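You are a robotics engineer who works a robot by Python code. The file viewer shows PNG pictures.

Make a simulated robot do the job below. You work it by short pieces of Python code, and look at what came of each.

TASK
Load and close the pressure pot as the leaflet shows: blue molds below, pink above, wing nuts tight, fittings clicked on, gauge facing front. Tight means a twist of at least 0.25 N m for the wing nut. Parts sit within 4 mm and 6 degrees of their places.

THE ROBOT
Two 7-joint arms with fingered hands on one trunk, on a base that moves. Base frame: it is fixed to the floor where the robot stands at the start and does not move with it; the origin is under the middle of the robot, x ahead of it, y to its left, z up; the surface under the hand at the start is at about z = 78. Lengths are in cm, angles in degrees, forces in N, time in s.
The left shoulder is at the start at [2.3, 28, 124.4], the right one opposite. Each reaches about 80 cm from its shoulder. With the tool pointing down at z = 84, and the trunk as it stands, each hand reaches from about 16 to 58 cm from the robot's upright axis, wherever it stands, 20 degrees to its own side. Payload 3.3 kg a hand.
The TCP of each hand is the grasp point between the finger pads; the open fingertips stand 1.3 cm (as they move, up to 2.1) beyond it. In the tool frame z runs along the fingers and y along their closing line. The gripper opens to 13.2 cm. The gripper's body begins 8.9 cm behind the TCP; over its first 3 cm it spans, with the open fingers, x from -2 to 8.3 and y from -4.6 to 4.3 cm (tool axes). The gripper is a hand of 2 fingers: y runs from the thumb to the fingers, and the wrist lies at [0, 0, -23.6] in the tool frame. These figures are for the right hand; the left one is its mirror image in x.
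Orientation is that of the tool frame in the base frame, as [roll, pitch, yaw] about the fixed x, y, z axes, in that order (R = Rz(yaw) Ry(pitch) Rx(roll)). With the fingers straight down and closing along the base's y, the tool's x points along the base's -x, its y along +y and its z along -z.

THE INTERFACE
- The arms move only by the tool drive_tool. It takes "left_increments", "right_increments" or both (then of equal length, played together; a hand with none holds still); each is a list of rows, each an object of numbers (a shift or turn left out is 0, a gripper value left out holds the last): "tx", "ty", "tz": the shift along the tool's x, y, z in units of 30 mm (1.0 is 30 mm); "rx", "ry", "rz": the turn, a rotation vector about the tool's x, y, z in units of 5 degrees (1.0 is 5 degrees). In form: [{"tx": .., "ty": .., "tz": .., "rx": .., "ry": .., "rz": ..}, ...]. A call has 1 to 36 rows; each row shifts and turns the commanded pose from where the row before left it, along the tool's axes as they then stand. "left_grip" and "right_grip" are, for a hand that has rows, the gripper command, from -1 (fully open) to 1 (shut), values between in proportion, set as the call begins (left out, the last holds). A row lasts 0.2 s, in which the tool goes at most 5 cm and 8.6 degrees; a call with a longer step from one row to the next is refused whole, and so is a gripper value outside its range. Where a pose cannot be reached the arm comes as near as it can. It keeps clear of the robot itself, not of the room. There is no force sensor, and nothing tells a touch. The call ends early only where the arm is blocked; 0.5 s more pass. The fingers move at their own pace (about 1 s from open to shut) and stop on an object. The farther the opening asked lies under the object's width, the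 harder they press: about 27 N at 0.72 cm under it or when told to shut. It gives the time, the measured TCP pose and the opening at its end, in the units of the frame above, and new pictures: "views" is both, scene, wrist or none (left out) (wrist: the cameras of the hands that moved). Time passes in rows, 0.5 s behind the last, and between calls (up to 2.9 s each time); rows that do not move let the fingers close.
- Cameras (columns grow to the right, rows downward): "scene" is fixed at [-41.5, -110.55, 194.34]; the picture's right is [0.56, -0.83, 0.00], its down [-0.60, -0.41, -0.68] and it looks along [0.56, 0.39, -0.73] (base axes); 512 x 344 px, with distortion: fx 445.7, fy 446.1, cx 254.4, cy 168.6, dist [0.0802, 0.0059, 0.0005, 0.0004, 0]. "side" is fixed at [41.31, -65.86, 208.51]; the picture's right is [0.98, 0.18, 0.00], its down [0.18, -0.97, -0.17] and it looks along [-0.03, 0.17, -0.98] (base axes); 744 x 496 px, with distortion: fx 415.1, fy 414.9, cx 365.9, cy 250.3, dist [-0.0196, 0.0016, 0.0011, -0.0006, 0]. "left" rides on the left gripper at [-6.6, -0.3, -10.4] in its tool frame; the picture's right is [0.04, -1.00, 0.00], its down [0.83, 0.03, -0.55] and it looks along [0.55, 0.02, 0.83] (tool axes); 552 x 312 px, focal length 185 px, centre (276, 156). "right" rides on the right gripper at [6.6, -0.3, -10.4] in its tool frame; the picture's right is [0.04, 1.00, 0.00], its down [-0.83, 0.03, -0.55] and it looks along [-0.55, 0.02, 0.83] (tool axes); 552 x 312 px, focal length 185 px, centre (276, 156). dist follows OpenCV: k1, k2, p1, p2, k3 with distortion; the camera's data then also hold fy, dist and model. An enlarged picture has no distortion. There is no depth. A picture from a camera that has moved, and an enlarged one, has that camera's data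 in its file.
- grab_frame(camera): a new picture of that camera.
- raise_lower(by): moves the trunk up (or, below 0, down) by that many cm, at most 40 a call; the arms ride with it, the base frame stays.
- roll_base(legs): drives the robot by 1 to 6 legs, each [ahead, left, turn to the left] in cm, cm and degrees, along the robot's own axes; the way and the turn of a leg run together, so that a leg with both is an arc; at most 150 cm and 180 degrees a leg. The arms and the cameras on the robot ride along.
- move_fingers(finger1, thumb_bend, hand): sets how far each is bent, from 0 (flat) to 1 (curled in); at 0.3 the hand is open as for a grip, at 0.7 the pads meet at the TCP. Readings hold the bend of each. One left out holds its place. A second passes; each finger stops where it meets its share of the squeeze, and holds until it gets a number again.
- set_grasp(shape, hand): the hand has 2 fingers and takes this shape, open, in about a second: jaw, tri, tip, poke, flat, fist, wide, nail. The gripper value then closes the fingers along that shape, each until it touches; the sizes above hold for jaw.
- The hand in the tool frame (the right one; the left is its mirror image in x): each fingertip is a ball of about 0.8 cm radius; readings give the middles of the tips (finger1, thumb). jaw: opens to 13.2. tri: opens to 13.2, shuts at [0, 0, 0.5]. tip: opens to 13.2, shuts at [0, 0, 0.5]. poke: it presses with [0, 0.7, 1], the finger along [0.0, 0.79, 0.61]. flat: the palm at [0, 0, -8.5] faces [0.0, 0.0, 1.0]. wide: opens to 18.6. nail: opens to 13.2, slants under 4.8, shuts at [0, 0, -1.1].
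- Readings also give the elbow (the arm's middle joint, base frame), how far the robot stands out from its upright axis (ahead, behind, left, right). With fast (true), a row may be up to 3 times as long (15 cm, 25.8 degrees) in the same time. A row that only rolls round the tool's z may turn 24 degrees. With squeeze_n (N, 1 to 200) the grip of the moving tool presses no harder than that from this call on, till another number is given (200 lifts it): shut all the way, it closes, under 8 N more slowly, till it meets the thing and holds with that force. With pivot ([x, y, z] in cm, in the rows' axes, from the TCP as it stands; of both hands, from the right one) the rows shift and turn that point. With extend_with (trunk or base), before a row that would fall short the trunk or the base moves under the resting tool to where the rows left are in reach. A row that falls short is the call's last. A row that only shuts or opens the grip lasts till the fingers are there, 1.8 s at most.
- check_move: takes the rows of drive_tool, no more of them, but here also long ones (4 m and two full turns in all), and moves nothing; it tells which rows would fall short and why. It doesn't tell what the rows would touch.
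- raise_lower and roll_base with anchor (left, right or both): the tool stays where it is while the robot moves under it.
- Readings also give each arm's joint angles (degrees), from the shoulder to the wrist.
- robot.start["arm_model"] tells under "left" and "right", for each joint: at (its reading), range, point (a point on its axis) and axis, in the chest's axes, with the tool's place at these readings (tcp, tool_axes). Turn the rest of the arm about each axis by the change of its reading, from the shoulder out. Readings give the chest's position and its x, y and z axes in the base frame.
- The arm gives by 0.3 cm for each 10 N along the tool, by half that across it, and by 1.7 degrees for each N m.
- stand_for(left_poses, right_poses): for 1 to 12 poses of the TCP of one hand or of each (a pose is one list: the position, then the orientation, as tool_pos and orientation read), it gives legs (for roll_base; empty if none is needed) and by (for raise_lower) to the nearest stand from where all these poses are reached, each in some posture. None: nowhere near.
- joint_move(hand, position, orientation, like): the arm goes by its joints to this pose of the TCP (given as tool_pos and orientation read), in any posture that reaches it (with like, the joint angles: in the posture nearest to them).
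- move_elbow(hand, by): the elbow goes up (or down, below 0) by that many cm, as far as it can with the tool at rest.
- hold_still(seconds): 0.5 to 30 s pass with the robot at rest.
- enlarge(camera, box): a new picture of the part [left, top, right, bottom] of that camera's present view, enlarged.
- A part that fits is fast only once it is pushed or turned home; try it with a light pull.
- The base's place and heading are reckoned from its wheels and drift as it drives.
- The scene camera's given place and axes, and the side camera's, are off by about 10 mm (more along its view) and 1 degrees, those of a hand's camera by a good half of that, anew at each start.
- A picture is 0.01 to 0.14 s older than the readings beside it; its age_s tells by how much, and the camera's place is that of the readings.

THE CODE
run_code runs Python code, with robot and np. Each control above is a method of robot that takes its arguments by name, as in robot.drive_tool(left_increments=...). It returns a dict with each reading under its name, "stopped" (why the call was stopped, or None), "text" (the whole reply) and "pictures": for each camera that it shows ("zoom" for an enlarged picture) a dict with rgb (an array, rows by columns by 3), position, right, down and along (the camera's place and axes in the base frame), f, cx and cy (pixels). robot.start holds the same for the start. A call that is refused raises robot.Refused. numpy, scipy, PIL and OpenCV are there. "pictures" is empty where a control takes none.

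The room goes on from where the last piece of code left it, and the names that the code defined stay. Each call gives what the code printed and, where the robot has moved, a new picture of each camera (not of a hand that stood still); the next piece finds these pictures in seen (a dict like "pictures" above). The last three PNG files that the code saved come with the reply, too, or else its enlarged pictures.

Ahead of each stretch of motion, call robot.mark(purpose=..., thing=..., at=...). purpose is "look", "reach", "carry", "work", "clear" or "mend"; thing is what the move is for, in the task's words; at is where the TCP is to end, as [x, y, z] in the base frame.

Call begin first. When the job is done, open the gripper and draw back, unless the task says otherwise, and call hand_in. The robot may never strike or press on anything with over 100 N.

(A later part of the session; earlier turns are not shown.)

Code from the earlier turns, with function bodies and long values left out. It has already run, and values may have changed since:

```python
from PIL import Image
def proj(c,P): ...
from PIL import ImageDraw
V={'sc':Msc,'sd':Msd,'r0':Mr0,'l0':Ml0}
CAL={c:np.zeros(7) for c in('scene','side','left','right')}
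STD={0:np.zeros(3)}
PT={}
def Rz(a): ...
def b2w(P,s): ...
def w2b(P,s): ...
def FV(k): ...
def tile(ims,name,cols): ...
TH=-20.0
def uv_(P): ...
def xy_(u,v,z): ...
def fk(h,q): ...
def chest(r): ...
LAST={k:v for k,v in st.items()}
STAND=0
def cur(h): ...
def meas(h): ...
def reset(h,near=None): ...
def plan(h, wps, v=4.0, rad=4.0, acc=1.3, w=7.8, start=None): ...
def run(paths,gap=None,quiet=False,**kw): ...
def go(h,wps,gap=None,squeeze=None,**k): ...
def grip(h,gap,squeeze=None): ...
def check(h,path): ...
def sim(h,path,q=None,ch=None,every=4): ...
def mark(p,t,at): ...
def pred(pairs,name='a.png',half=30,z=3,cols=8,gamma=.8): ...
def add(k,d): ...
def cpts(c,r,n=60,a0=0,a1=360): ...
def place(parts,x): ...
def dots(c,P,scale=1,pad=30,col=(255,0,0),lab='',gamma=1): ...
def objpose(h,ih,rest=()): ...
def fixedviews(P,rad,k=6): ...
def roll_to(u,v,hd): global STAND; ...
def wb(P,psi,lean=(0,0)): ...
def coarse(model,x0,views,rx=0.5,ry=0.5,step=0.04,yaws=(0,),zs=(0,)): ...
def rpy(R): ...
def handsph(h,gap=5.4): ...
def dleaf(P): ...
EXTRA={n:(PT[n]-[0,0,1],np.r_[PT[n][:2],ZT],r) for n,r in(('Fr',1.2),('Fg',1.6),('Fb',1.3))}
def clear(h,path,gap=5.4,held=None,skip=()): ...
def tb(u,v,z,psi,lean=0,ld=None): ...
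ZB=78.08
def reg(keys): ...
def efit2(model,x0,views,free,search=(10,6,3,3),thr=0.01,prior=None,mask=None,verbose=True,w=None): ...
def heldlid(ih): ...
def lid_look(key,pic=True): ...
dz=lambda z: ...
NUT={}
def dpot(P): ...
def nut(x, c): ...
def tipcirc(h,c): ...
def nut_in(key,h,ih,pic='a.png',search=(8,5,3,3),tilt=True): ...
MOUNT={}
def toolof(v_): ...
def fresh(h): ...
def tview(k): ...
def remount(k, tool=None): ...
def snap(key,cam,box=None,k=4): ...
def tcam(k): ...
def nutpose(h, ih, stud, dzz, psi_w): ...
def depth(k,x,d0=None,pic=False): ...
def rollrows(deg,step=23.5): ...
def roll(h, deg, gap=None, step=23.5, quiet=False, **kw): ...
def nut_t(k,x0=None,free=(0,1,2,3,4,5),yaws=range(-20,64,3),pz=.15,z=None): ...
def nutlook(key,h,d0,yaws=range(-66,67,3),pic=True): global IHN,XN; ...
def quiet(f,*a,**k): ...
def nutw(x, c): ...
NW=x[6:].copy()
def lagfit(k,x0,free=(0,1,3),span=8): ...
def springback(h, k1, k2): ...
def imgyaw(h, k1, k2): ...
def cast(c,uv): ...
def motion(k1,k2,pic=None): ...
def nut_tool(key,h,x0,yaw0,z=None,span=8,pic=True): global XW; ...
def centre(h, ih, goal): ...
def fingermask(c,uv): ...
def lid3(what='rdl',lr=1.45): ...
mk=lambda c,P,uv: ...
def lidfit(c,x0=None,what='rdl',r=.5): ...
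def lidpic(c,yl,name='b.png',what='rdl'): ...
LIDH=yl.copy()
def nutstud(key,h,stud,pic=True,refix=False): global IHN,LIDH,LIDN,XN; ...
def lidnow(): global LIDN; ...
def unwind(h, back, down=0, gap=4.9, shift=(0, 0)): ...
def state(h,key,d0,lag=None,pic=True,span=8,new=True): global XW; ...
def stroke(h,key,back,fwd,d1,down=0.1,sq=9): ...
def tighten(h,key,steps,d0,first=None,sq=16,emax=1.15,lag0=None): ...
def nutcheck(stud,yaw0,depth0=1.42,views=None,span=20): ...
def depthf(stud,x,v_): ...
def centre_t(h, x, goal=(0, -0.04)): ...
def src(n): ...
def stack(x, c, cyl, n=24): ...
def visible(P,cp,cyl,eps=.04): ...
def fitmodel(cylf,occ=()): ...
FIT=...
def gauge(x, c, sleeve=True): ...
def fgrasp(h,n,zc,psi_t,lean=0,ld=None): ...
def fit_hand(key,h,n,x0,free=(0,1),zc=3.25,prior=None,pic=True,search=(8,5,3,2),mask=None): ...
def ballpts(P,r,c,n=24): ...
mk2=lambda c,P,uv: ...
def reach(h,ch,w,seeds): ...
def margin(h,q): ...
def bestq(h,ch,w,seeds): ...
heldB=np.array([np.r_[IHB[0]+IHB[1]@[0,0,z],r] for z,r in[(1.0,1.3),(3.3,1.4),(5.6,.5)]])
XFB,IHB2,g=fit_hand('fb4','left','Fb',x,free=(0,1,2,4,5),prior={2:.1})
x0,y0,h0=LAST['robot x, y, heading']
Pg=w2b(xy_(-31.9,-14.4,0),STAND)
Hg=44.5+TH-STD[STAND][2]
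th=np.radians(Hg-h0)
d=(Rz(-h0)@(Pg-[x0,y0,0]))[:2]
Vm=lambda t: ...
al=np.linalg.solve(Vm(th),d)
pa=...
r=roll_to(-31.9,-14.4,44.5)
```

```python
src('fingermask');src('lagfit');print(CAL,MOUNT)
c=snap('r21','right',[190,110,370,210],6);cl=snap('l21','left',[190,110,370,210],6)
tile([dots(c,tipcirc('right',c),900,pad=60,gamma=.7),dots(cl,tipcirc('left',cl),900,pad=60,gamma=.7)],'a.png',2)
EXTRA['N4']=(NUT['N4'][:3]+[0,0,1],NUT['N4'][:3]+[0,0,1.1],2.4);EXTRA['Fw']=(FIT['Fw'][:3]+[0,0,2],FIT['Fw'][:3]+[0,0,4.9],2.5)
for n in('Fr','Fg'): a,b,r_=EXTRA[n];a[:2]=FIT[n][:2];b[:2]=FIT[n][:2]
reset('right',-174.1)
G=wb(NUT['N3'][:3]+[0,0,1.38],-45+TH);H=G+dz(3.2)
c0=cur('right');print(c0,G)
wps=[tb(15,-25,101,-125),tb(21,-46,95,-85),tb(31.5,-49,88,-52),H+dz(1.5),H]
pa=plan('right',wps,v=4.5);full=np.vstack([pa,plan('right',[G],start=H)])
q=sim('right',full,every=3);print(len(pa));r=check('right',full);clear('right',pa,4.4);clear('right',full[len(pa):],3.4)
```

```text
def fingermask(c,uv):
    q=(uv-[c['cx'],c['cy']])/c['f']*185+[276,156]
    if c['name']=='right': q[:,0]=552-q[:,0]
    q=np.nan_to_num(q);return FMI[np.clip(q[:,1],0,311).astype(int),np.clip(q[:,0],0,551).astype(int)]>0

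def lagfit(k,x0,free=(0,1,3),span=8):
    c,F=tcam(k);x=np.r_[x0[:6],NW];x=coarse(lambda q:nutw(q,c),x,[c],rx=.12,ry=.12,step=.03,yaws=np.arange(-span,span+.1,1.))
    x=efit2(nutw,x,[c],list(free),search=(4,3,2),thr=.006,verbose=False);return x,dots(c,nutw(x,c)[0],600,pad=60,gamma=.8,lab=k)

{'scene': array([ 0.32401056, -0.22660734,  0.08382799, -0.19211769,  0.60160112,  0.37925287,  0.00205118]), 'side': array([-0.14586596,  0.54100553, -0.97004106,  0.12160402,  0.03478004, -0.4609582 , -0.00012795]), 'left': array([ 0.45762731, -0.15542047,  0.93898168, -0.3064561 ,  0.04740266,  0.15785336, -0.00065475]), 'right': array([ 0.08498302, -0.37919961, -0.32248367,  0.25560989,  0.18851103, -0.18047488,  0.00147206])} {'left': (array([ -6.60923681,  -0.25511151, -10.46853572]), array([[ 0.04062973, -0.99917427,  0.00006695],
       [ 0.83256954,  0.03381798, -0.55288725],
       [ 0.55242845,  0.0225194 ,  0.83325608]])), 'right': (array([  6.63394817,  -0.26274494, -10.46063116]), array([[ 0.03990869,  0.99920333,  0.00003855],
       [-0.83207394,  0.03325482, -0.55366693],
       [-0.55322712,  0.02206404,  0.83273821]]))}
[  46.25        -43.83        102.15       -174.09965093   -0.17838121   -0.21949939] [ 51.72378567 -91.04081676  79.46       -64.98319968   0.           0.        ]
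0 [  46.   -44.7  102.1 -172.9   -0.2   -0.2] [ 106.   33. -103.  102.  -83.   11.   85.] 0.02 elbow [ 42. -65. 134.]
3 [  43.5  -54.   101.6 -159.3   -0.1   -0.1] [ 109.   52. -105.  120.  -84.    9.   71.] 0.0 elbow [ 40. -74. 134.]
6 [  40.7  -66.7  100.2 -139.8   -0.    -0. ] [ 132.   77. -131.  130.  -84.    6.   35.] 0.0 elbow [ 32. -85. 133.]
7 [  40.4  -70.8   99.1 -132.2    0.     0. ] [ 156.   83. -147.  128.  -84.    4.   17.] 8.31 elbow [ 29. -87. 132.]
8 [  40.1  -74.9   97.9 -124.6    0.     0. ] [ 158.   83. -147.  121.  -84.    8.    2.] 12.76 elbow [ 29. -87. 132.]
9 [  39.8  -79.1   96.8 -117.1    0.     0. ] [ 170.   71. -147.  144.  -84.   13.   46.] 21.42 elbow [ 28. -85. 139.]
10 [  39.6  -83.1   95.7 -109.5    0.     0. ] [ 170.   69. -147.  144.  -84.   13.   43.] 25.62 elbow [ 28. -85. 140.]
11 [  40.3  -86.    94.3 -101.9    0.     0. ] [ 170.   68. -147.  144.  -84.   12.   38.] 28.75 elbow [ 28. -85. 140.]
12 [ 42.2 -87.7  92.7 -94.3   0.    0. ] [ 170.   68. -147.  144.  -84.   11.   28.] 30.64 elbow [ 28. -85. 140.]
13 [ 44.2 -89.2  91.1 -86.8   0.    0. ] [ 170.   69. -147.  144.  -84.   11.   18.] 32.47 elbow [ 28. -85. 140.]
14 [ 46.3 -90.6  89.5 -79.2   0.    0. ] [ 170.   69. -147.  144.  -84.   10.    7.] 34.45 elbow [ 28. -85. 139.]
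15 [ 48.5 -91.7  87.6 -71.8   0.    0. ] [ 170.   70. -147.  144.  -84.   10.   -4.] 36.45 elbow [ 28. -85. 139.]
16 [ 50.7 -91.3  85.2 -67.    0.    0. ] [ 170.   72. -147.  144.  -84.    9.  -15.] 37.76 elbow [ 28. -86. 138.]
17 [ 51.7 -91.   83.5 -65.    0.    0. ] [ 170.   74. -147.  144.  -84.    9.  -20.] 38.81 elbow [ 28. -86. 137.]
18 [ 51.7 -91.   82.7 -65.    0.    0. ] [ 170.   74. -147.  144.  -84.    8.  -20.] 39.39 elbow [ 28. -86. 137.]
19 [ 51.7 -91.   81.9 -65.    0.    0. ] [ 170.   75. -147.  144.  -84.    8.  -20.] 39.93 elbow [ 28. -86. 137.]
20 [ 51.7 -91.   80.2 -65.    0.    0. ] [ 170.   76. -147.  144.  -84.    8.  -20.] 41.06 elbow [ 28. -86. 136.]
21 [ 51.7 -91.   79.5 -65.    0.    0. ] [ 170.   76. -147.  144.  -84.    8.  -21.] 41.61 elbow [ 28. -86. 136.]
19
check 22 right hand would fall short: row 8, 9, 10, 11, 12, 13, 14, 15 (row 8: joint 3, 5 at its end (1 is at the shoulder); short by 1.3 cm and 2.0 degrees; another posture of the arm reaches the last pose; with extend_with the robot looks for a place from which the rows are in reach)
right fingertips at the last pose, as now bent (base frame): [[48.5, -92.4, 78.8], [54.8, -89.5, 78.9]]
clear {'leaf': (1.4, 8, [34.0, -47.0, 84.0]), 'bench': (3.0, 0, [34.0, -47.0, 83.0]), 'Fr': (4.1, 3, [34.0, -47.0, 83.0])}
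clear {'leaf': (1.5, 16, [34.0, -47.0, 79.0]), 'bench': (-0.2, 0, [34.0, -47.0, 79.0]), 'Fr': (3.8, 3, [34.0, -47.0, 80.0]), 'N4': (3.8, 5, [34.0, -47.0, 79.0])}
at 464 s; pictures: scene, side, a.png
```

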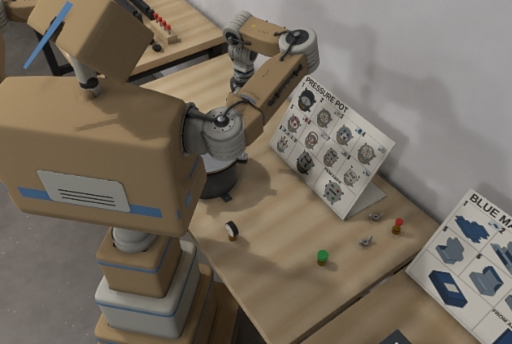

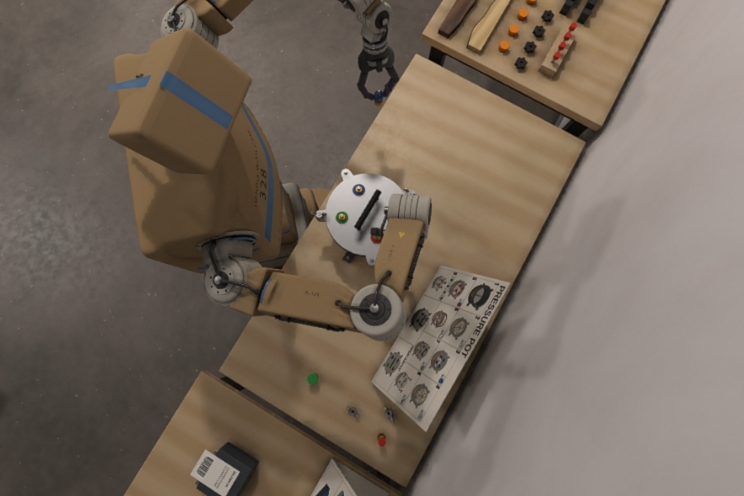

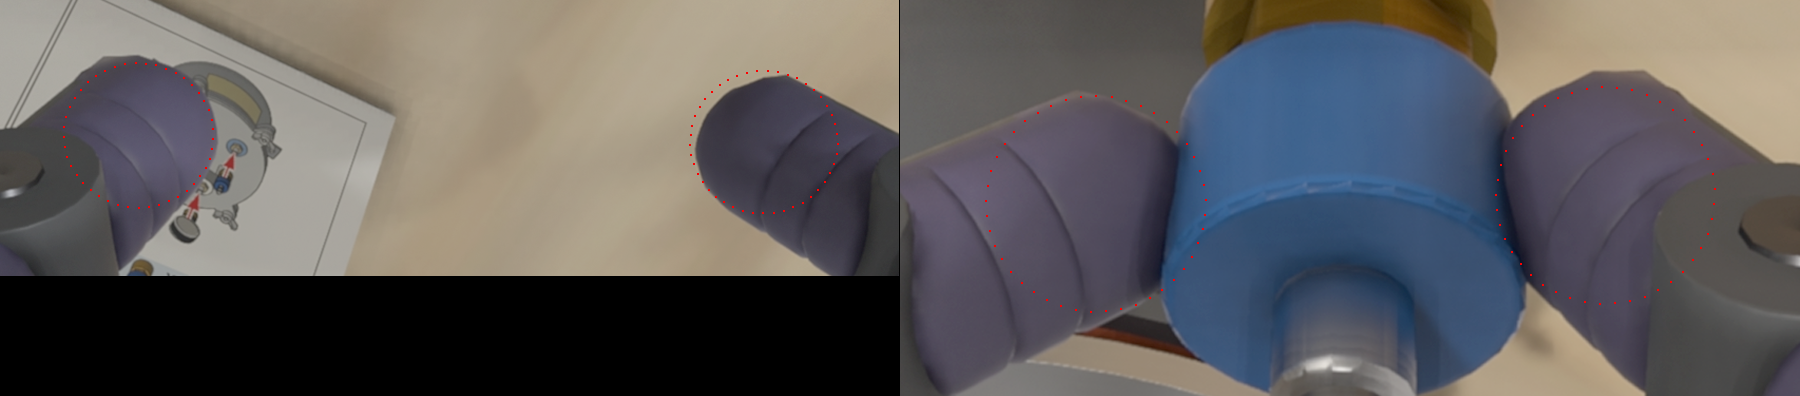

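```python
wps=[tb(17.5,-15,99,-140),tb(19,-30,91,-115),tb(22.5,-47,87.5,-80),tb(31.5,-49,86.5,-52),H+dz(1.2),H]
pa=plan('right',wps,v=4.5);full=np.vstack([pa,plan('right',[G],start=H)])
q=sim('right',full,every=3);print(len(pa));r=check('right',full);clear('right',pa,4.4);clear('right',full[len(pa):],3.4)
```

```text
0 [  46.3  -44.7  101.9 -173.1   -0.2   -0.2] [ 105.   33. -103.  101.  -83.   11.   84.] 0.0 elbow [ 42. -65. 134.]
3 [  46.5  -54.2   99.2 -161.1   -0.    -0. ] [ 105.   50. -107.  111.  -81.    6.   64.] 0.0 elbow [ 40. -73. 133.]
6 [  44.   -65.8   93.2 -142.     0.     0. ] [ 101.   73. -114.  117.  -76.   -4.   29.] 0.0 elbow [ 35. -83. 129.]
9 [  41.8  -77.4   89.5 -119.7    0.     0. ] [  98.   92. -119.  109.  -70.   -7.  -21.] 0.0 elbow [ 27. -88. 127.]
12 [ 41.5 -87.5  87.4 -96.6   0.    0. ] [  95.   99. -120.   90.  -64.   -1.  -68.] 0.0 elbow [ 24. -90. 127.]
15 [ 47.8 -91.7  86.5 -73.7   0.    0. ] [  90.   83. -126.   62.  -57.   16.  -99.] 0.01 elbow [ 30. -86. 127.]
18 [ 51.7 -91.   82.7 -65.    0.    0. ] [  75.   68. -130.   43.  -43.   31. -100.] 0.0 elbow [ 35. -81. 123.]
21 [ 51.7 -91.   79.5 -65.    0.    0. ] [  65.   63. -129.   35.  -35.   37.  -95.] 0.0 elbow [ 35. -80. 120.]
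19
check 22 every row is in reach
right fingertips at the last pose, as now bent (base frame): [[48.6, -92.4, 78.8], [54.8, -89.5, 78.9]]
clear {'leaf': (1.4, 8, [34.0, -47.0, 84.0]), 'bench': (3.0, 0, [34.0, -47.0, 83.0]), 'Fr': (4.1, 3, [34.0, -47.0, 83.0]), 'N4': (4.2, 1, [29.0, -48.0, 87.0])}
clear {'leaf': (1.5, 16, [34.0, -47.0, 79.0]), 'bench': (-0.2, 0, [34.0, -47.0, 79.0]), 'Fr': (3.8, 3, [34.0, -47.0, 80.0]), 'N4': (3.8, 5, [34.0, -47.0, 79.0])}
at 464 s; pictures: scene, side
```

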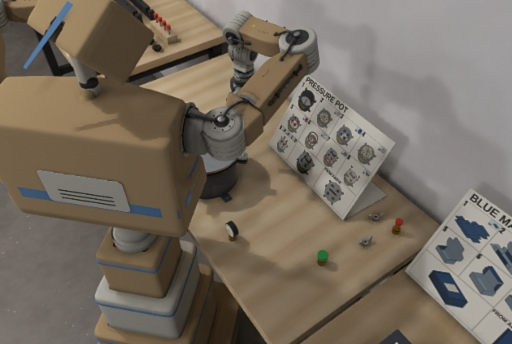

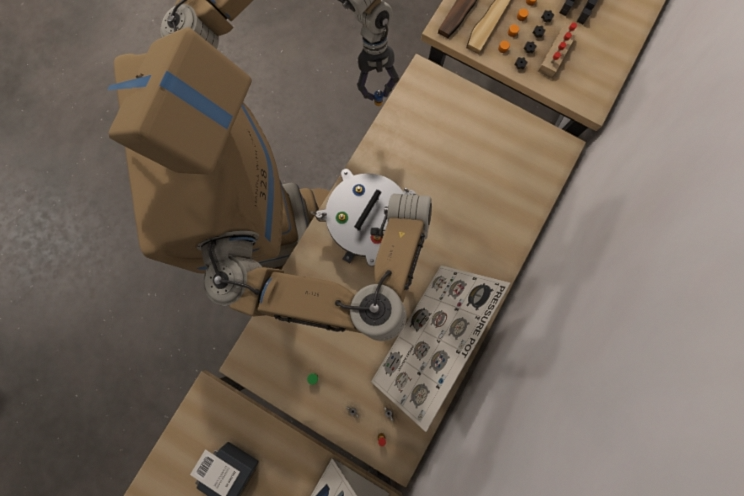

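```python
H=G+dz(3.2)+np.r_[Rz(TH)[:2,:2]@[0,-1.0],0,0,0,0]
wps=[tb(17.5,-15,99,-140),tb(19,-30,91,-115),tb(22.5,-47,87.5,-80),tb(31,-49.6,86.5,-52),H+dz(1.2),H]
pa=plan('right',wps,v=4.5);assert 'every row' in check('right',pa)['text'];clear('right',pa,3.6)
mark('reach','wing nut',G)
run({'right':pa},{'right':3.5})
c=snap('n30','right',[215,60,345,200],6);x=np.r_[NUT['N3'][:6],NW]
x=coarse(lambda q:nutw(q,c),x,[c],rx=.6,ry=.6,step=.08);x=efit2(nutw,x,[c],[0,1,3],search=(6,4,3,2),thr=.006);print((x[:4]-NUT['N3'][:4]).round(2))
x2=efit2(nutw,x,[c],[0,1,2,3],search=(3,2),thr=.006);print((x2[:4]-NUT['N3'][:4]).round(2))
sc,sd=fixedviews(NUT['N3'][:3]+[0,0,14],17,4)
tile([dots(c,nutw(x,c)[0],600,pad=90,gamma=.8)]+[dots(v_,np.array([PT['cTR'],PT['cBR'],NUT['N3'][:3]]),700,pad=250,gamma=.8) for v_ in(sc,sd)],'a.png',3)
```

```text
check 19 every row is in reach
right fingertips at the last pose, as now bent (base frame): [[48.2, -93.3, 82.0], [54.5, -90.4, 82.1]]
clear {'leaf': (2.3, 8, [34.0, -48.0, 84.0]), 'bench': (3.0, 0, [34.0, -48.0, 83.0]), 'Fr': (3.4, 1, [34.0, -48.0, 84.0]), 'N4': (4.2, 1, [28.0, -49.0, 87.0])}
right t 469.1 meas [ 51.38 -91.86  82.58 -65.1    0.36  -0.06] err [-0.    0.12 -0.08 -0.12  0.36 -0.06] gap 3.49 q [72.2, 68.9, -122.7, 41.3, -47.5, 29.8, -104.7] elb [34.25, -82.19, 122.72]
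efit n [131] med 0.52 inl 0.66
[-0.06  0.15  0.   -0.08]
efit n [131] med 0.6 inl 0.76
[-0.03  0.07  0.14  0.03]
at 469 s; pictures: scene, right, side
```

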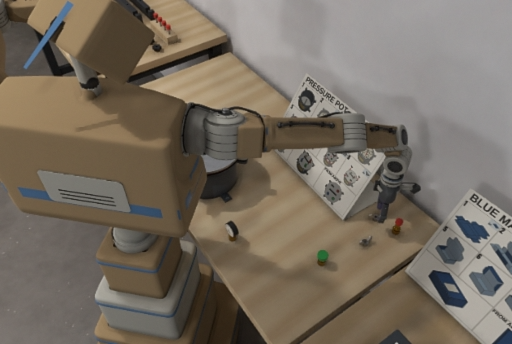

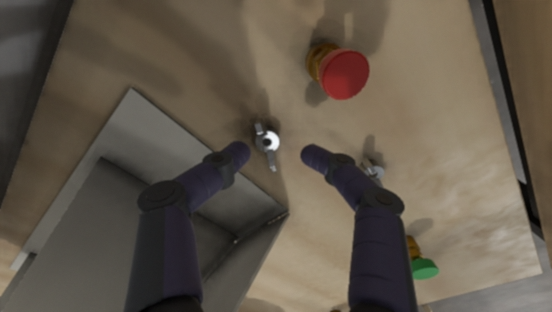

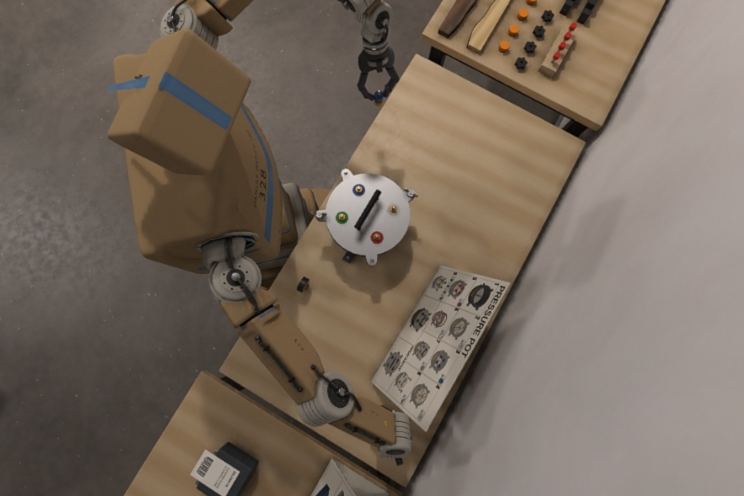

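View a.png

```text
The path a.png is not an absolute path, it should start with `/`. Maybe you meant /a.png?
```

```python
Image.open('a.png').resize((1890,630)).save('b.png')
import os;print(os.getcwd())
```

```text
/workdir/runs/start0
at 469 s; pictures: b.png
```

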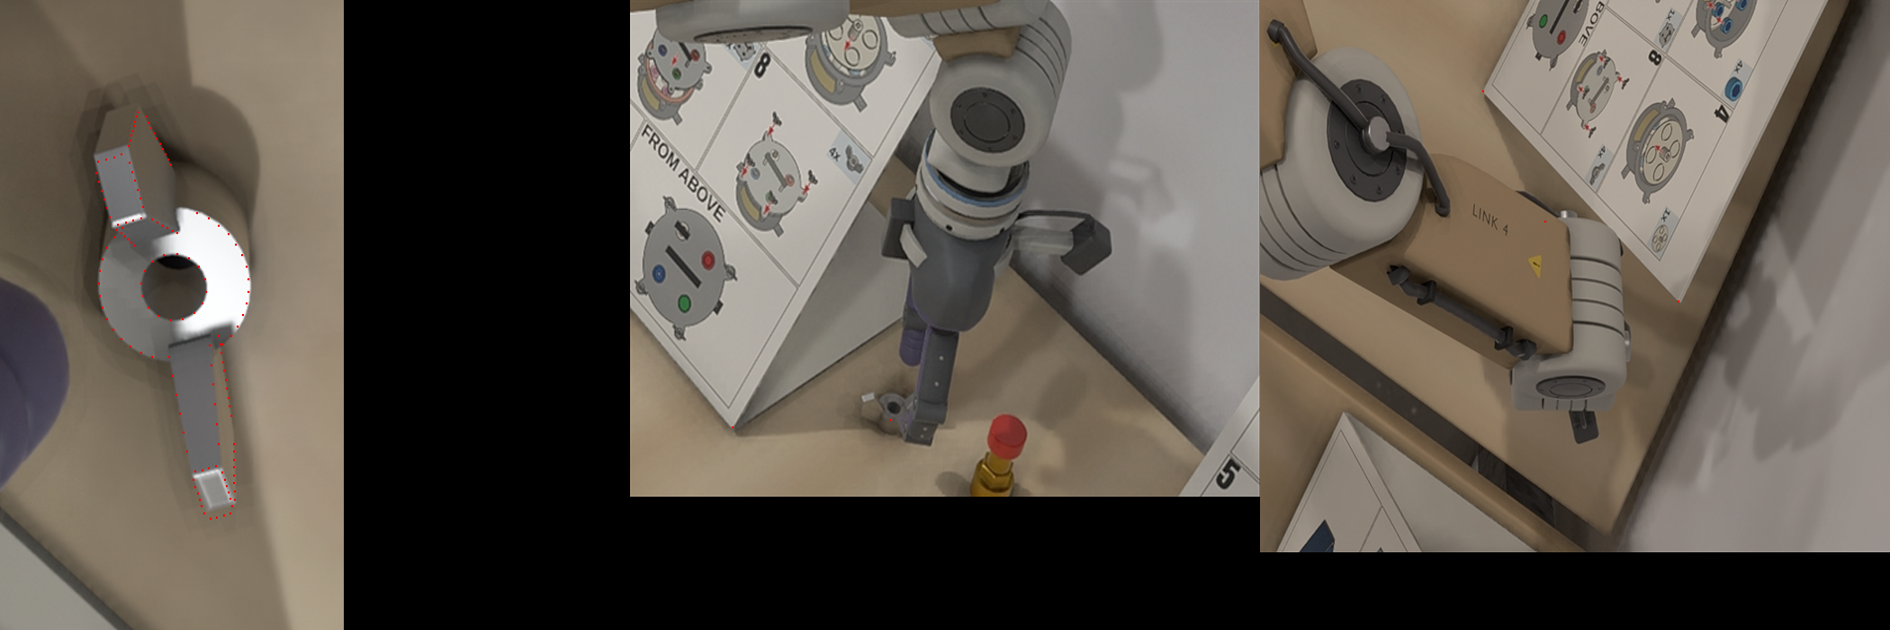

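```python
_handsph0=handsph
def handsph(h,gap=5.4):
    s=1 if h=='right' else -1
    return np.vstack([_handsph0(h,gap),[(-s*4.2,y,z,.5) for y in(-1.1,1.1) for z in(-10.8,-12,-13.4)]])
G=wb(x[:3]+[0,0,1.38],-45+TH)
for ps in(-45,-38,-32,-27,-20):
    g=G.copy();g[3]=ps+TH-STD[STAND][2];pa=plan('right',[g],v=1);print(ps,end=' ');clear('right',pa,3.5,skip=('bench',))
q=sim('right',pa,every=0);cp,cR=chest(LAST);P=fk('right',q)[2];Pw=b2w(cp+P@cR.T,STAND);print(uv_(Pw).round(1),dleaf(Pw).round(1))
```

```text
-45 clear {'leaf': (0.7, 18, [34.0, -47.0, 79.0]), 'Fr': (3.4, 3, [34.0, -48.0, 82.0]), 'N4': (3.7, 5, [34.0, -47.0, 79.0])}
-38 clear {'leaf': (1.0, 18, [34.0, -47.0, 79.0]), 'Fr': (3.3, 3, [34.0, -48.0, 82.0]), 'N4': (4.1, 5, [34.0, -47.0, 79.0])}
-32 clear {'leaf': (1.0, 2, [34.0, -47.0, 79.0]), 'Fr': (3.0, 5, [34.0, -47.0, 79.0]), 'N4': (4.4, 5, [34.0, -47.0, 79.0])}
-27 clear {'leaf': (0.8, 2, [34.0, -47.0, 79.0]), 'Fr': (2.5, 5, [34.0, -47.0, 79.0]), 'N4': (4.7, 3, [34.0, -47.0, 79.0])}
-20 clear {'leaf': (0.7, 2, [34.0, -47.0, 79.0]), 'Fr': (1.8, 5, [34.0, -47.0, 79.0]), 'N4': (4.9, 3, [34.0, -47.0, 81.0])}
[[-16.  -28.7 128.2]
 [-11.5 -33.4 128.2]
 [ -3.4 -36.5 126.5]
 [ 15.3 -42.2 120.2]
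 [ 31.7 -43.6 108.8]
 [ 34.4 -46.7 103.1]
 [ 34.4 -46.7  97.6]] [61.  56.9 49.  29.5  9.8  6.5  5.1]
at 469 s; pictures: none, as the robot has not moved
```

```python
G=wb(x[:3]+[0,0,1.40],-36+TH)
go('right',[G+dz(2.2)+np.r_[(cur('right')-G)[:2]*.25,0,-2,0,0],G],v=1.5)
yaw0=x[3]-(-36+TH)
XN,IHN,im=nut_tool('n31','right',[0,0,-1.4],yaw0,z=None)
print(LAST['right_fingertips'],'z of bench by camera',objpose('right',IHN)[2].round(2))
XN2,IHN2,im=nut_tool('n31b','right',[0,0,-1.4],yaw0,z=ZB-meas('right')[2])
```

```text
right t 470.3 meas [ 51.45 -90.78  79.47 -56.     0.36  -0.36] err [-0.21  0.11 -0.01 -0.02  0.36 -0.36] gap 3.49 q [65.4, 64.4, -123.8, 37.6, -40.0, 32.9, -107.9] elb [35.32, -80.47, 120.87]
n31 in hand [-0.23 -0.04 -1.29  8.54]
[[0.06, 2.47, 0.47], [0.0, -2.65, 0.55]] z of bench by camera 78.17
n31b in hand [-0.23 -0.04 -1.29  8.56]
at 470 s; pictures: scene, right, side, a.png
```

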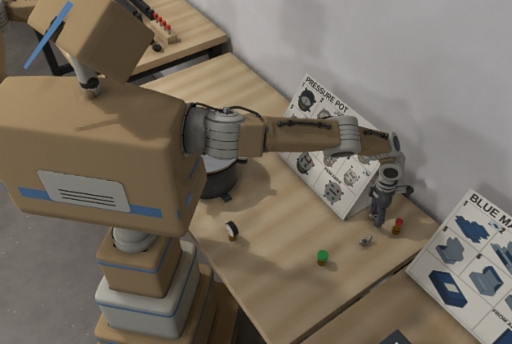

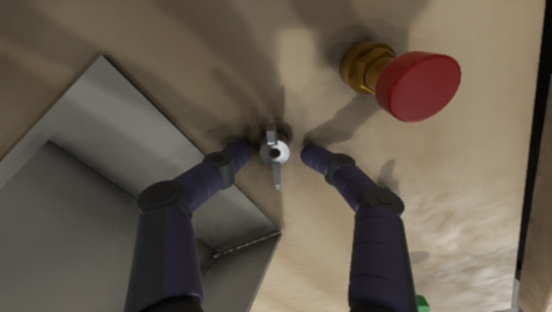

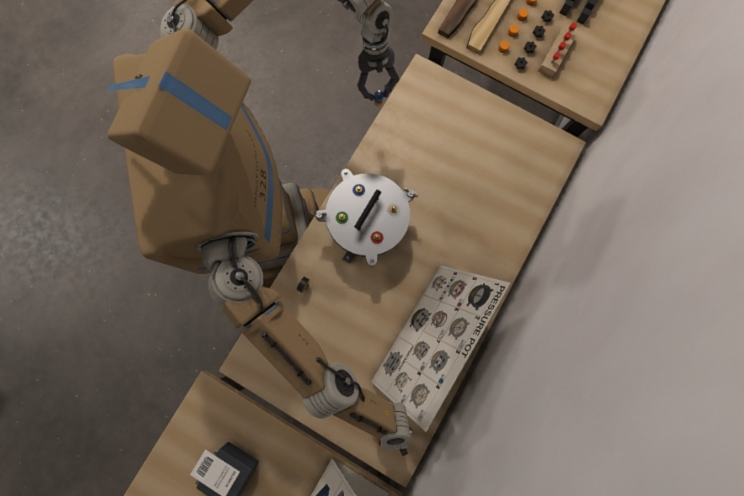

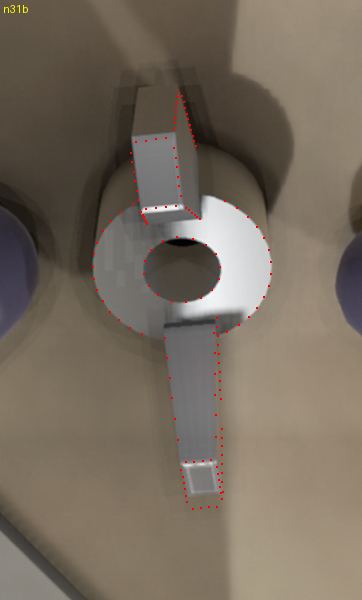

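```python
c=snap('n31c','right',[225,110,335,205],6);ct,F=tcam('n31c')
def tipt(h,ct,F):
    return np.vstack([ballpts(F@np.array(t),.8,ct,40) for t in LAST[h+'_fingertips']])
hub=lambda q,c:place([cpts([0,0,1.2],q[6],14,25,155),cpts([0,0,1.2],q[6],14,205,335),cpts([0,0,1.2],q[8],32)],q)
for z in(-1.29,-1.39):
    y=XN.copy();y[2]=z;y=efit2(hub,y,[ct],[0,1,6,8],search=(4,3,2),verbose=False);print(y[:9].round(3))
y=efit2(nutw,XN,[ct],[0,1,2,3,10,11,12],search=(6,4,3,2),verbose=True);print(y.round(2))
dots(ct,np.vstack([tipt('right',ct,F),nutw(y,ct)[0]]),1200,pad=40,gamma=.8).save('a.png')
```

```text
[-0.233 -0.048 -1.29   8.543  0.     0.     0.998  1.2    0.428]
[-0.167 -0.047 -1.39   8.543  0.     0.     1.007  1.2    0.432]
efit n [132] med 0.54 inl 0.68
[-0.22 -0.05 -1.32  8.24  0.    0.    1.    1.2   0.43  0.61  1.63  2.38  2.57  0.2   1.17  0.41 -0.11]
at 470 s; pictures: a.png
```

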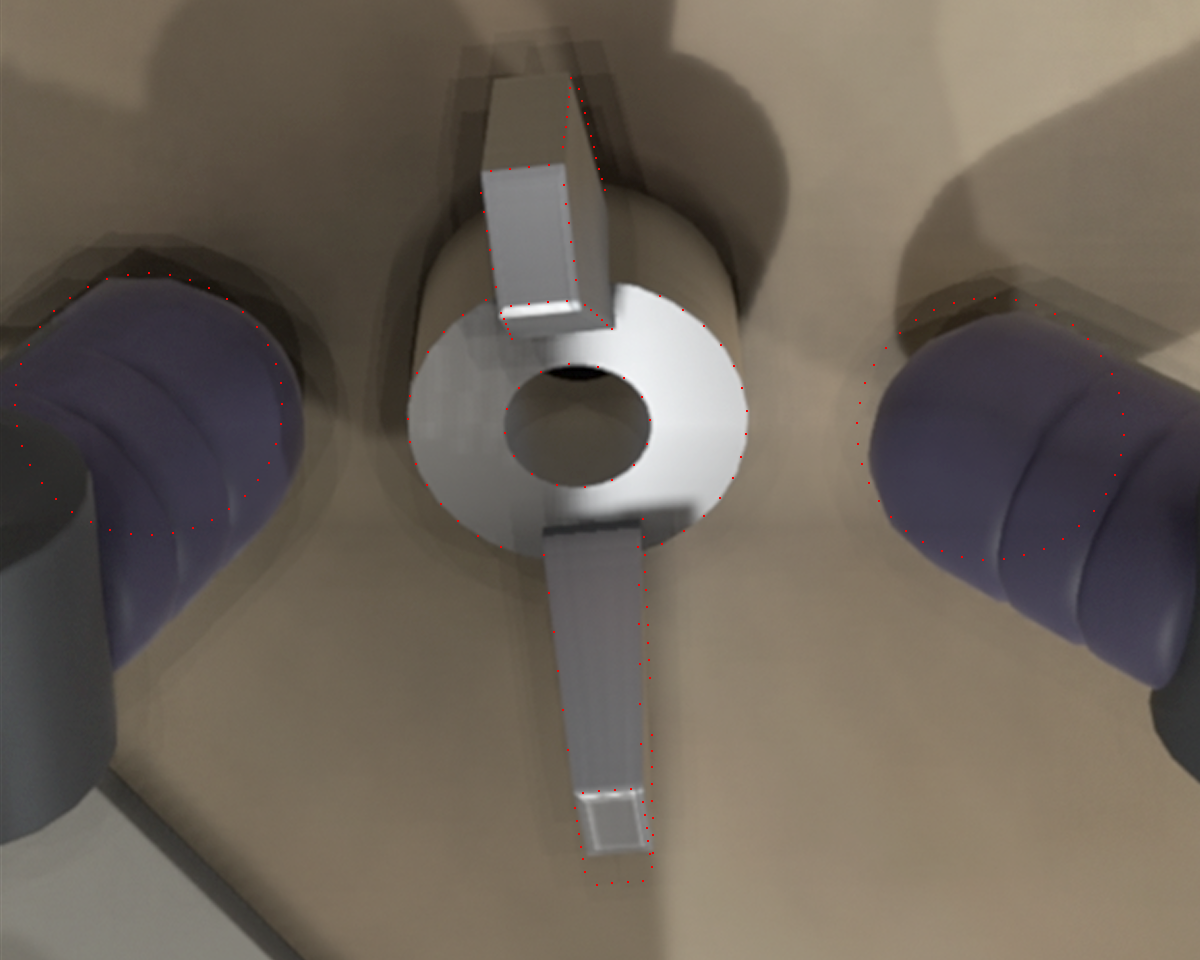

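```python
run({'right':np.array([cur('right')+centre_t('right',[-.21,-.04],goal=(0,-.04))])})
XN,IHN,im=nut_tool('n32','right',[0,0,-1.33],XN[3],z=-1.33)
```

```text
right t 471.0 meas [ 51.79 -91.    79.36 -56.     0.25  -0.19] err [ 0.01  0.06 -0.12 -0.02  0.25 -0.19] gap 3.57 q [64.8, 63.5, -124.2, 35.7, -39.4, 34.3, -107.8] elb [35.06, -80.48, 120.08]
n32 in hand [ 0.02  0.   -1.28  8.47]
at 471 s; pictures: scene, side, a.png
```

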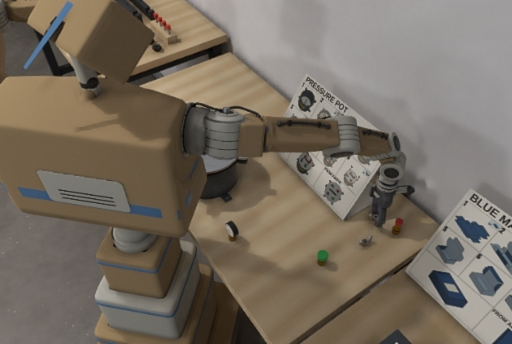

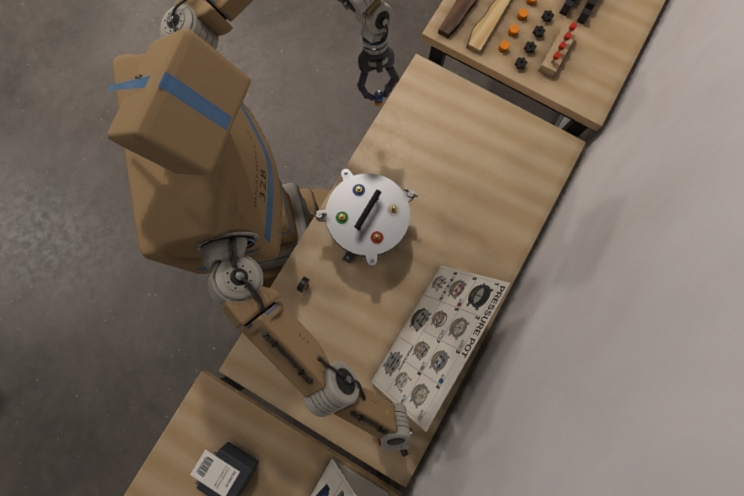

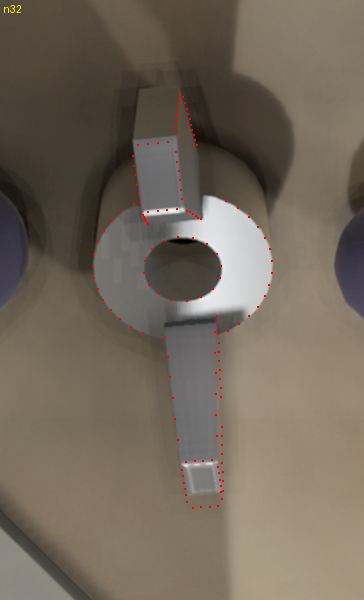

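```python
grip('right',0,5)
XN,IHN,im=nut_tool('n33','right',XN,XN[3],z=XN[2]);print('left gap',LAST['left_finger_gap'])
c0=cur('right');E=nutpose('right',IHN,'SBR',.45,105+TH)
tv=lambda du,dv,z=0:np.r_[Rz(TH-STD[STAND][2])[:2,:2]@[du,dv],z,0,0,0]
wps=[(c0+tv(0,-.3,2.5),1.2),tb(31,-49.5,86.5,-34),tb(21.5,-47,88,-15),tb(17,-30,92.5,35),tb(11,-17,98.6,80),E+dz(1.8),E]
pa=plan('right',wps,v=4.5);q=sim('right',pa,every=3);print(len(pa));r=check('right',pa)
heldN=np.array([[0,0,.6,1.0],[1.8,0,-.6,.7],[-1.8,0,-.6,.7]]);clear('right',pa[2:-3],1.6,held=heldN)
```

```text
right t 472.5 meas [ 51.77 -90.99  79.36 -56.     0.25  -0.19] err [-0.01  0.07 -0.12 -0.02  0.25 -0.19] gap 1.7 q [64.9, 63.7, -124.2, 36.0, -39.5, 34.0, -107.8] elb [35.23, -80.56, 120.48]
 tips [[-0.02, 1.63, 0.52], [-0.09, -1.42, 0.35]] bend [0.65, 0.65]
n33 in hand [-0.01  0.1  -1.26 12.38]
left gap 2.12
0 [ 51.7 -91.2  80.3 -56.    0.    0. ] [  66.   63. -125.   35.  -41.   35. -108.] 0.02 elbow [ 35. -80. 120.]
3 [ 47.5 -91.9  86.1 -53.    0.    0. ] [  87.   83. -123.   62.  -56.   16. -119.] 0.02 elbow [ 30. -86. 126.]
6 [ 39.7 -85.2  88.4 -30.5   0.    0. ] [  96.  101. -117.  100.  -68.   -5. -128.] 0.0 elbow [ 22. -91. 127.]
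9 [ 40.3 -77.1  90.5  -7.5   0.    0. ] [  97.   94. -115.  114.  -73.   -8. -130.] 0.0 elbow [ 26. -89. 127.]
12 [ 41.  -69.2  92.6  15.4   0.    0. ] [  99.   81. -113.  122.  -77.   -7. -132.] 0.0 elbow [ 31. -86. 128.]
15 [ 40.4 -61.8  95.7  38.3   0.    0. ] [ 102.   68. -110.  129.  -80.   -2. -135.] 0.0 elbow [ 36. -81. 130.]
18 [ 39.8 -54.7  98.4  61.3   0.    0. ] [ 104.   53. -106.  129.  -81.    3. -142.] 0.0 elbow [ 40. -75. 132.]
21 [ 38.9 -49.3  98.2  82.3   0.    0. ] [ 103.   41. -105.  126.  -79.    3. -155.] 0.0 elbow [ 41. -69. 133.]
23 [ 38.8 -48.6  96.3  85.    0.    0. ] [ 100.   39. -107.  124.  -77.    0. -158.] 0.01 elbow [ 42. -68. 131.]
24
check 24 every row is in reach
right fingertips at the last pose, as now bent (base frame): [[40.3, -48.6, 95.8], [37.3, -48.3, 95.9]]
clear {'leaf': (1.6, 4, [31.0, -49.0, 86.0]), 'pot': (2.4, 24, [9.0, -13.0, 98.0]), 'bench': (3.7, 24, [33.0, -48.0, 84.0]), 'Fr': (3.4, 25, [33.0, -48.0, 84.0]), 'N4': (4.5, 1, [27.0, -48.0, 87.0])}
at 472 s; pictures: scene, right, side, a.png
```

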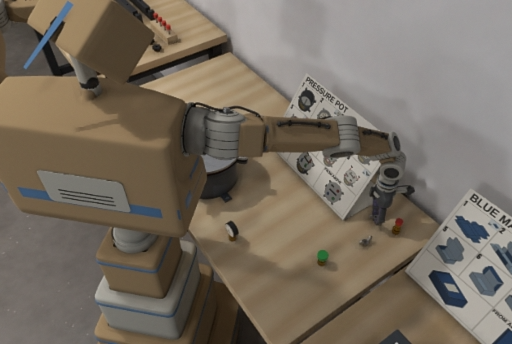

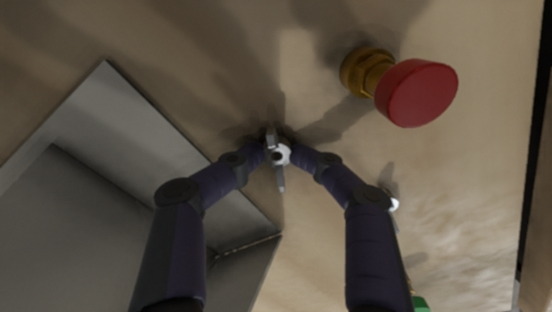

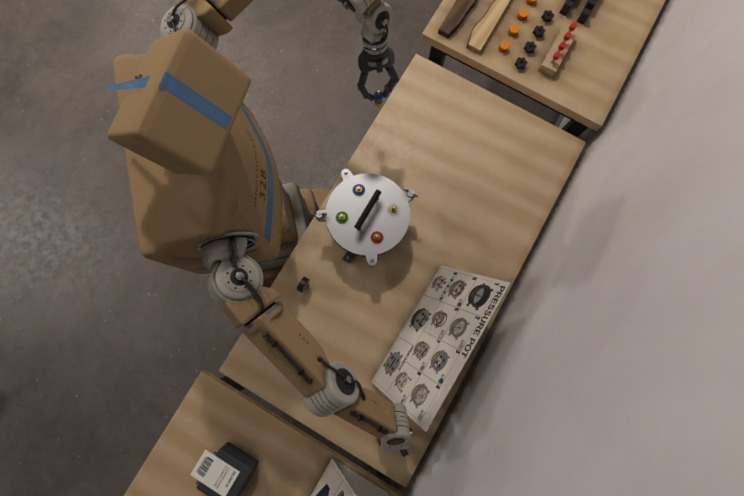

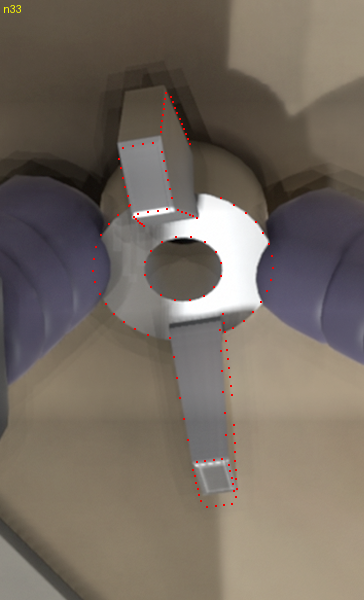

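```python
mark('carry','wing nut',E)
run({'right':pa})
d=nutstud('n34','right','SBR',pic=True)
x=objpose('left',IHB2,FIT['Fb'][6:]);XFB,IHB3,g=fit_hand('fb5','left','Fb',x,free=(0,1,2,4,5),prior={2:.1},pic=False);print(LAST['left_finger_gap'])
```

```text
right t 478.3 meas [ 38.91 -48.48  96.18  84.7    0.16  -0.42] err [ 0.13  0.12 -0.13 -0.32  0.16 -0.42] gap 1.77 q [107.9, 37.2, -117.5, 125.8, -68.0, 1.6, -155.3] elb [41.36, -67.24, 134.13]
efit n [70] med 0.26 inl 0.95
in hand [-0.02  0.12 -1.29 14.77] stud shift [ 0.14 -0.04 -0.02] nut-stud [0.01 0.17 0.31] lid tilt [-0.01  0.11] lugs [93.19 93.16 93.17 93.21]
efit n [203] med 0.68 inl 0.64
fb5 moved [ 0.06 -0.04 -0.17  0.   -0.23 -1.45] axis at tip height [0.23 0.03 0.47] grip height 3.41 axis [ 0.317  0.021 -0.948]
2.14
at 478 s; pictures: scene, right, side, a.png
```

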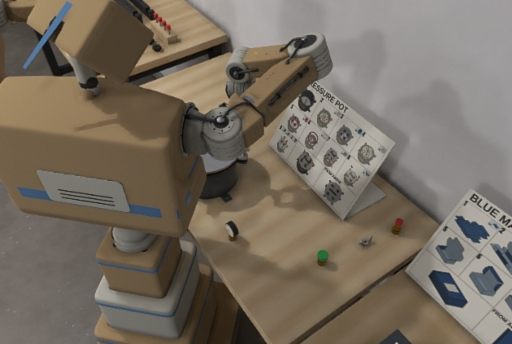

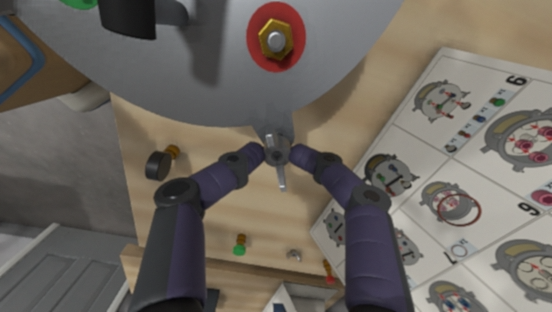

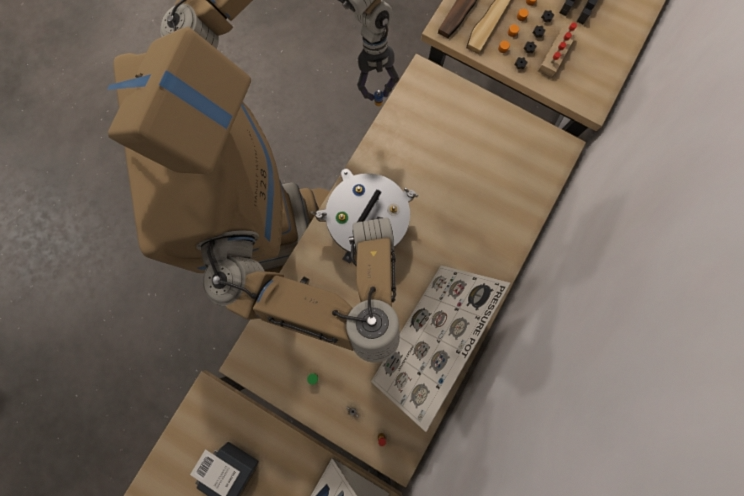

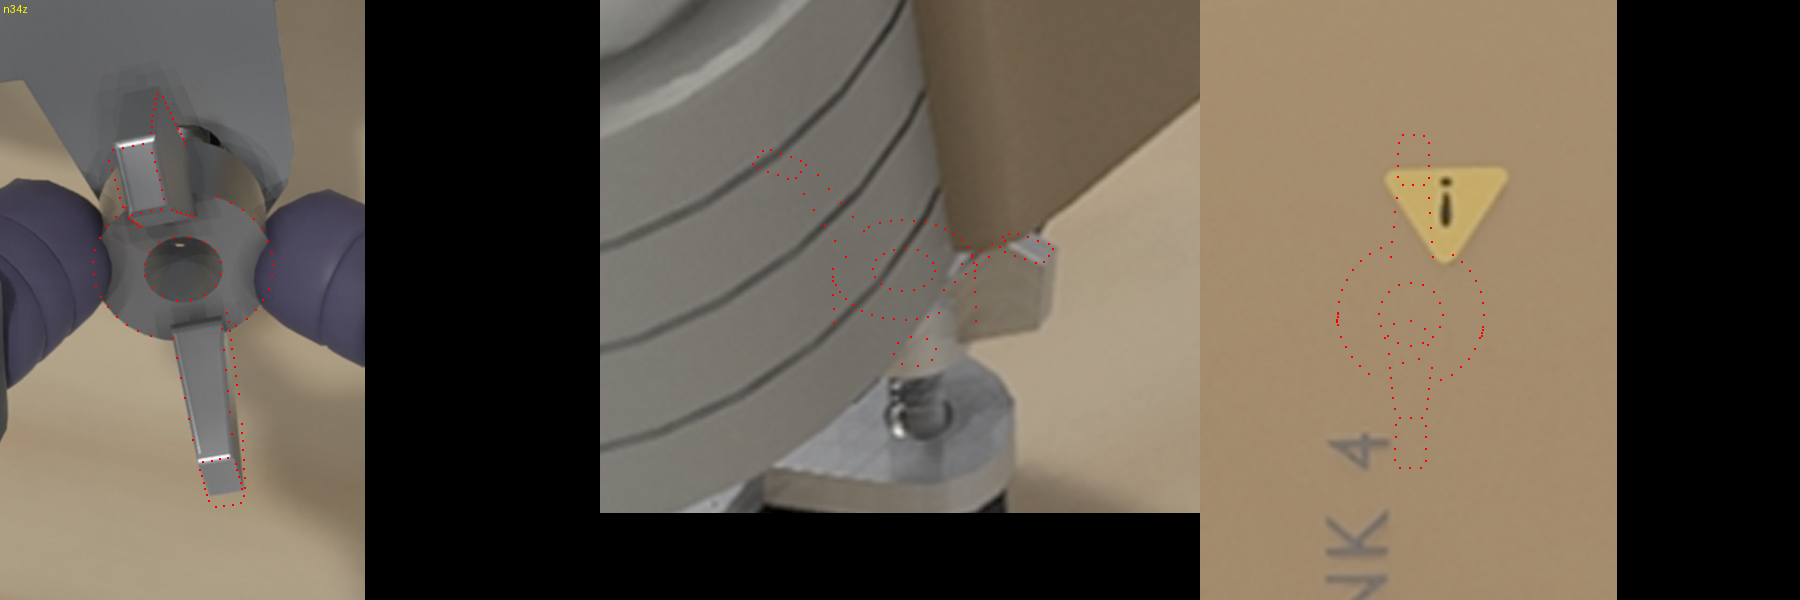

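```python
def crop(k,box=(120,130,720,900)):
    v_=V[k];print(k,v_['rgb'].shape,round(v_['cx'],1),round(v_['cy'],1),round(v_['f'],1));im=Image.fromarray(v_['rgb']).crop(box);d=ImageDraw.Draw(im)
    for y in range(0,800,50): d.line([0,y,600,y],fill=(0,255,0)) 
    d.line([300,0,300,800],fill=(0,255,0));d.text((3,3),k);return im
tile([crop(k) for k in('fb3','fb4','fb5')],'a.png',3)
print(LAST['left_fingertips'],LAST['left_bend'])
```

```text
fb3 (1080, 840, 3) 426.0 576.1 1110.6
fb4 (1080, 840, 3) 426.0 576.1 1110.6
fb5 (1080, 840, 3) 426.0 576.1 1110.6
[[-0.01, 1.89, 0.45], [0.02, -1.96, 0.4]] [0.64, 0.63]
at 478 s; pictures: a.png
```

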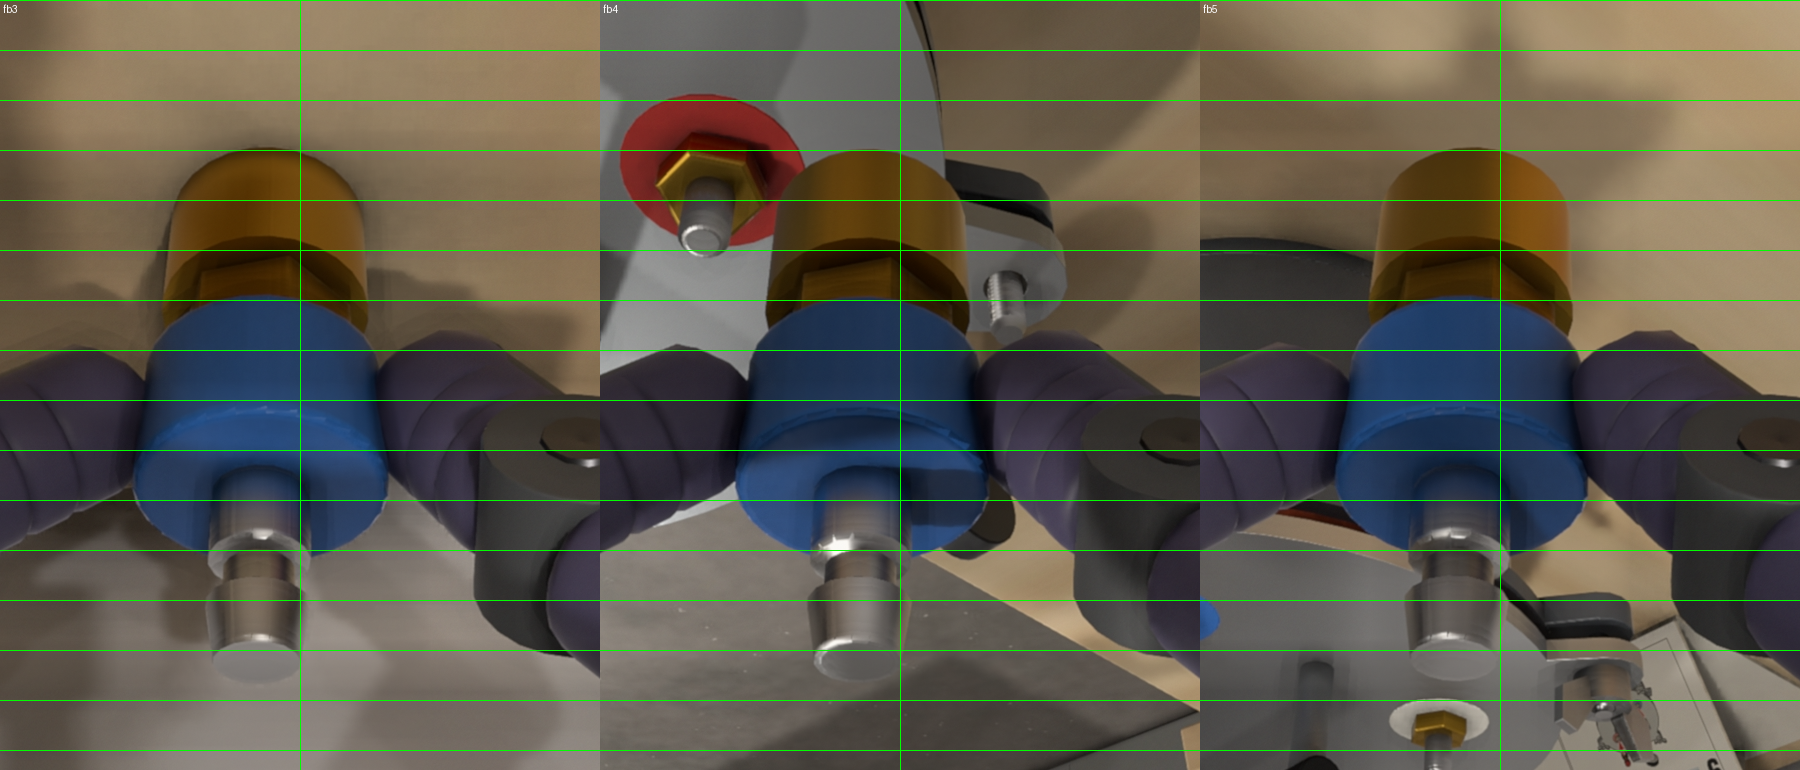

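```python
w=cur('right');run({'right':np.array([w+np.r_[-d[0],-d[1],-.1,0,0,0]])})
d=nutstud('n35','right','SBR',pic=True)
c=FV('n35');m=lid3('rdl',1.4);P=m(LIDH,c)[0];dots(c,P[~fingermask(c,proj(c,P))&(proj(c,P)[:,1]>0)],1400,pad=10,gamma=.8).save('b.png')
```

```text
right t 478.9 meas [ 38.77 -48.69  96.07  84.7    0.16  -0.42] err [ 0.    0.07 -0.14 -0.32  0.16 -0.42] gap 1.77 q [107.8, 37.5, -117.7, 126.0, -68.1, 1.4, -155.5] elb [41.54, -67.25, 134.25]
efit n [65] med 0.29 inl 0.97
in hand [-0.02  0.12 -1.29 14.79] stud shift [-0.03 -0.08 -0.09] nut-stud [0.04 0.   0.28] lid tilt [-0.01  0.11] lugs [93.19 93.16 93.17 93.21]
at 479 s; pictures: scene, side, a.png, b.png
```

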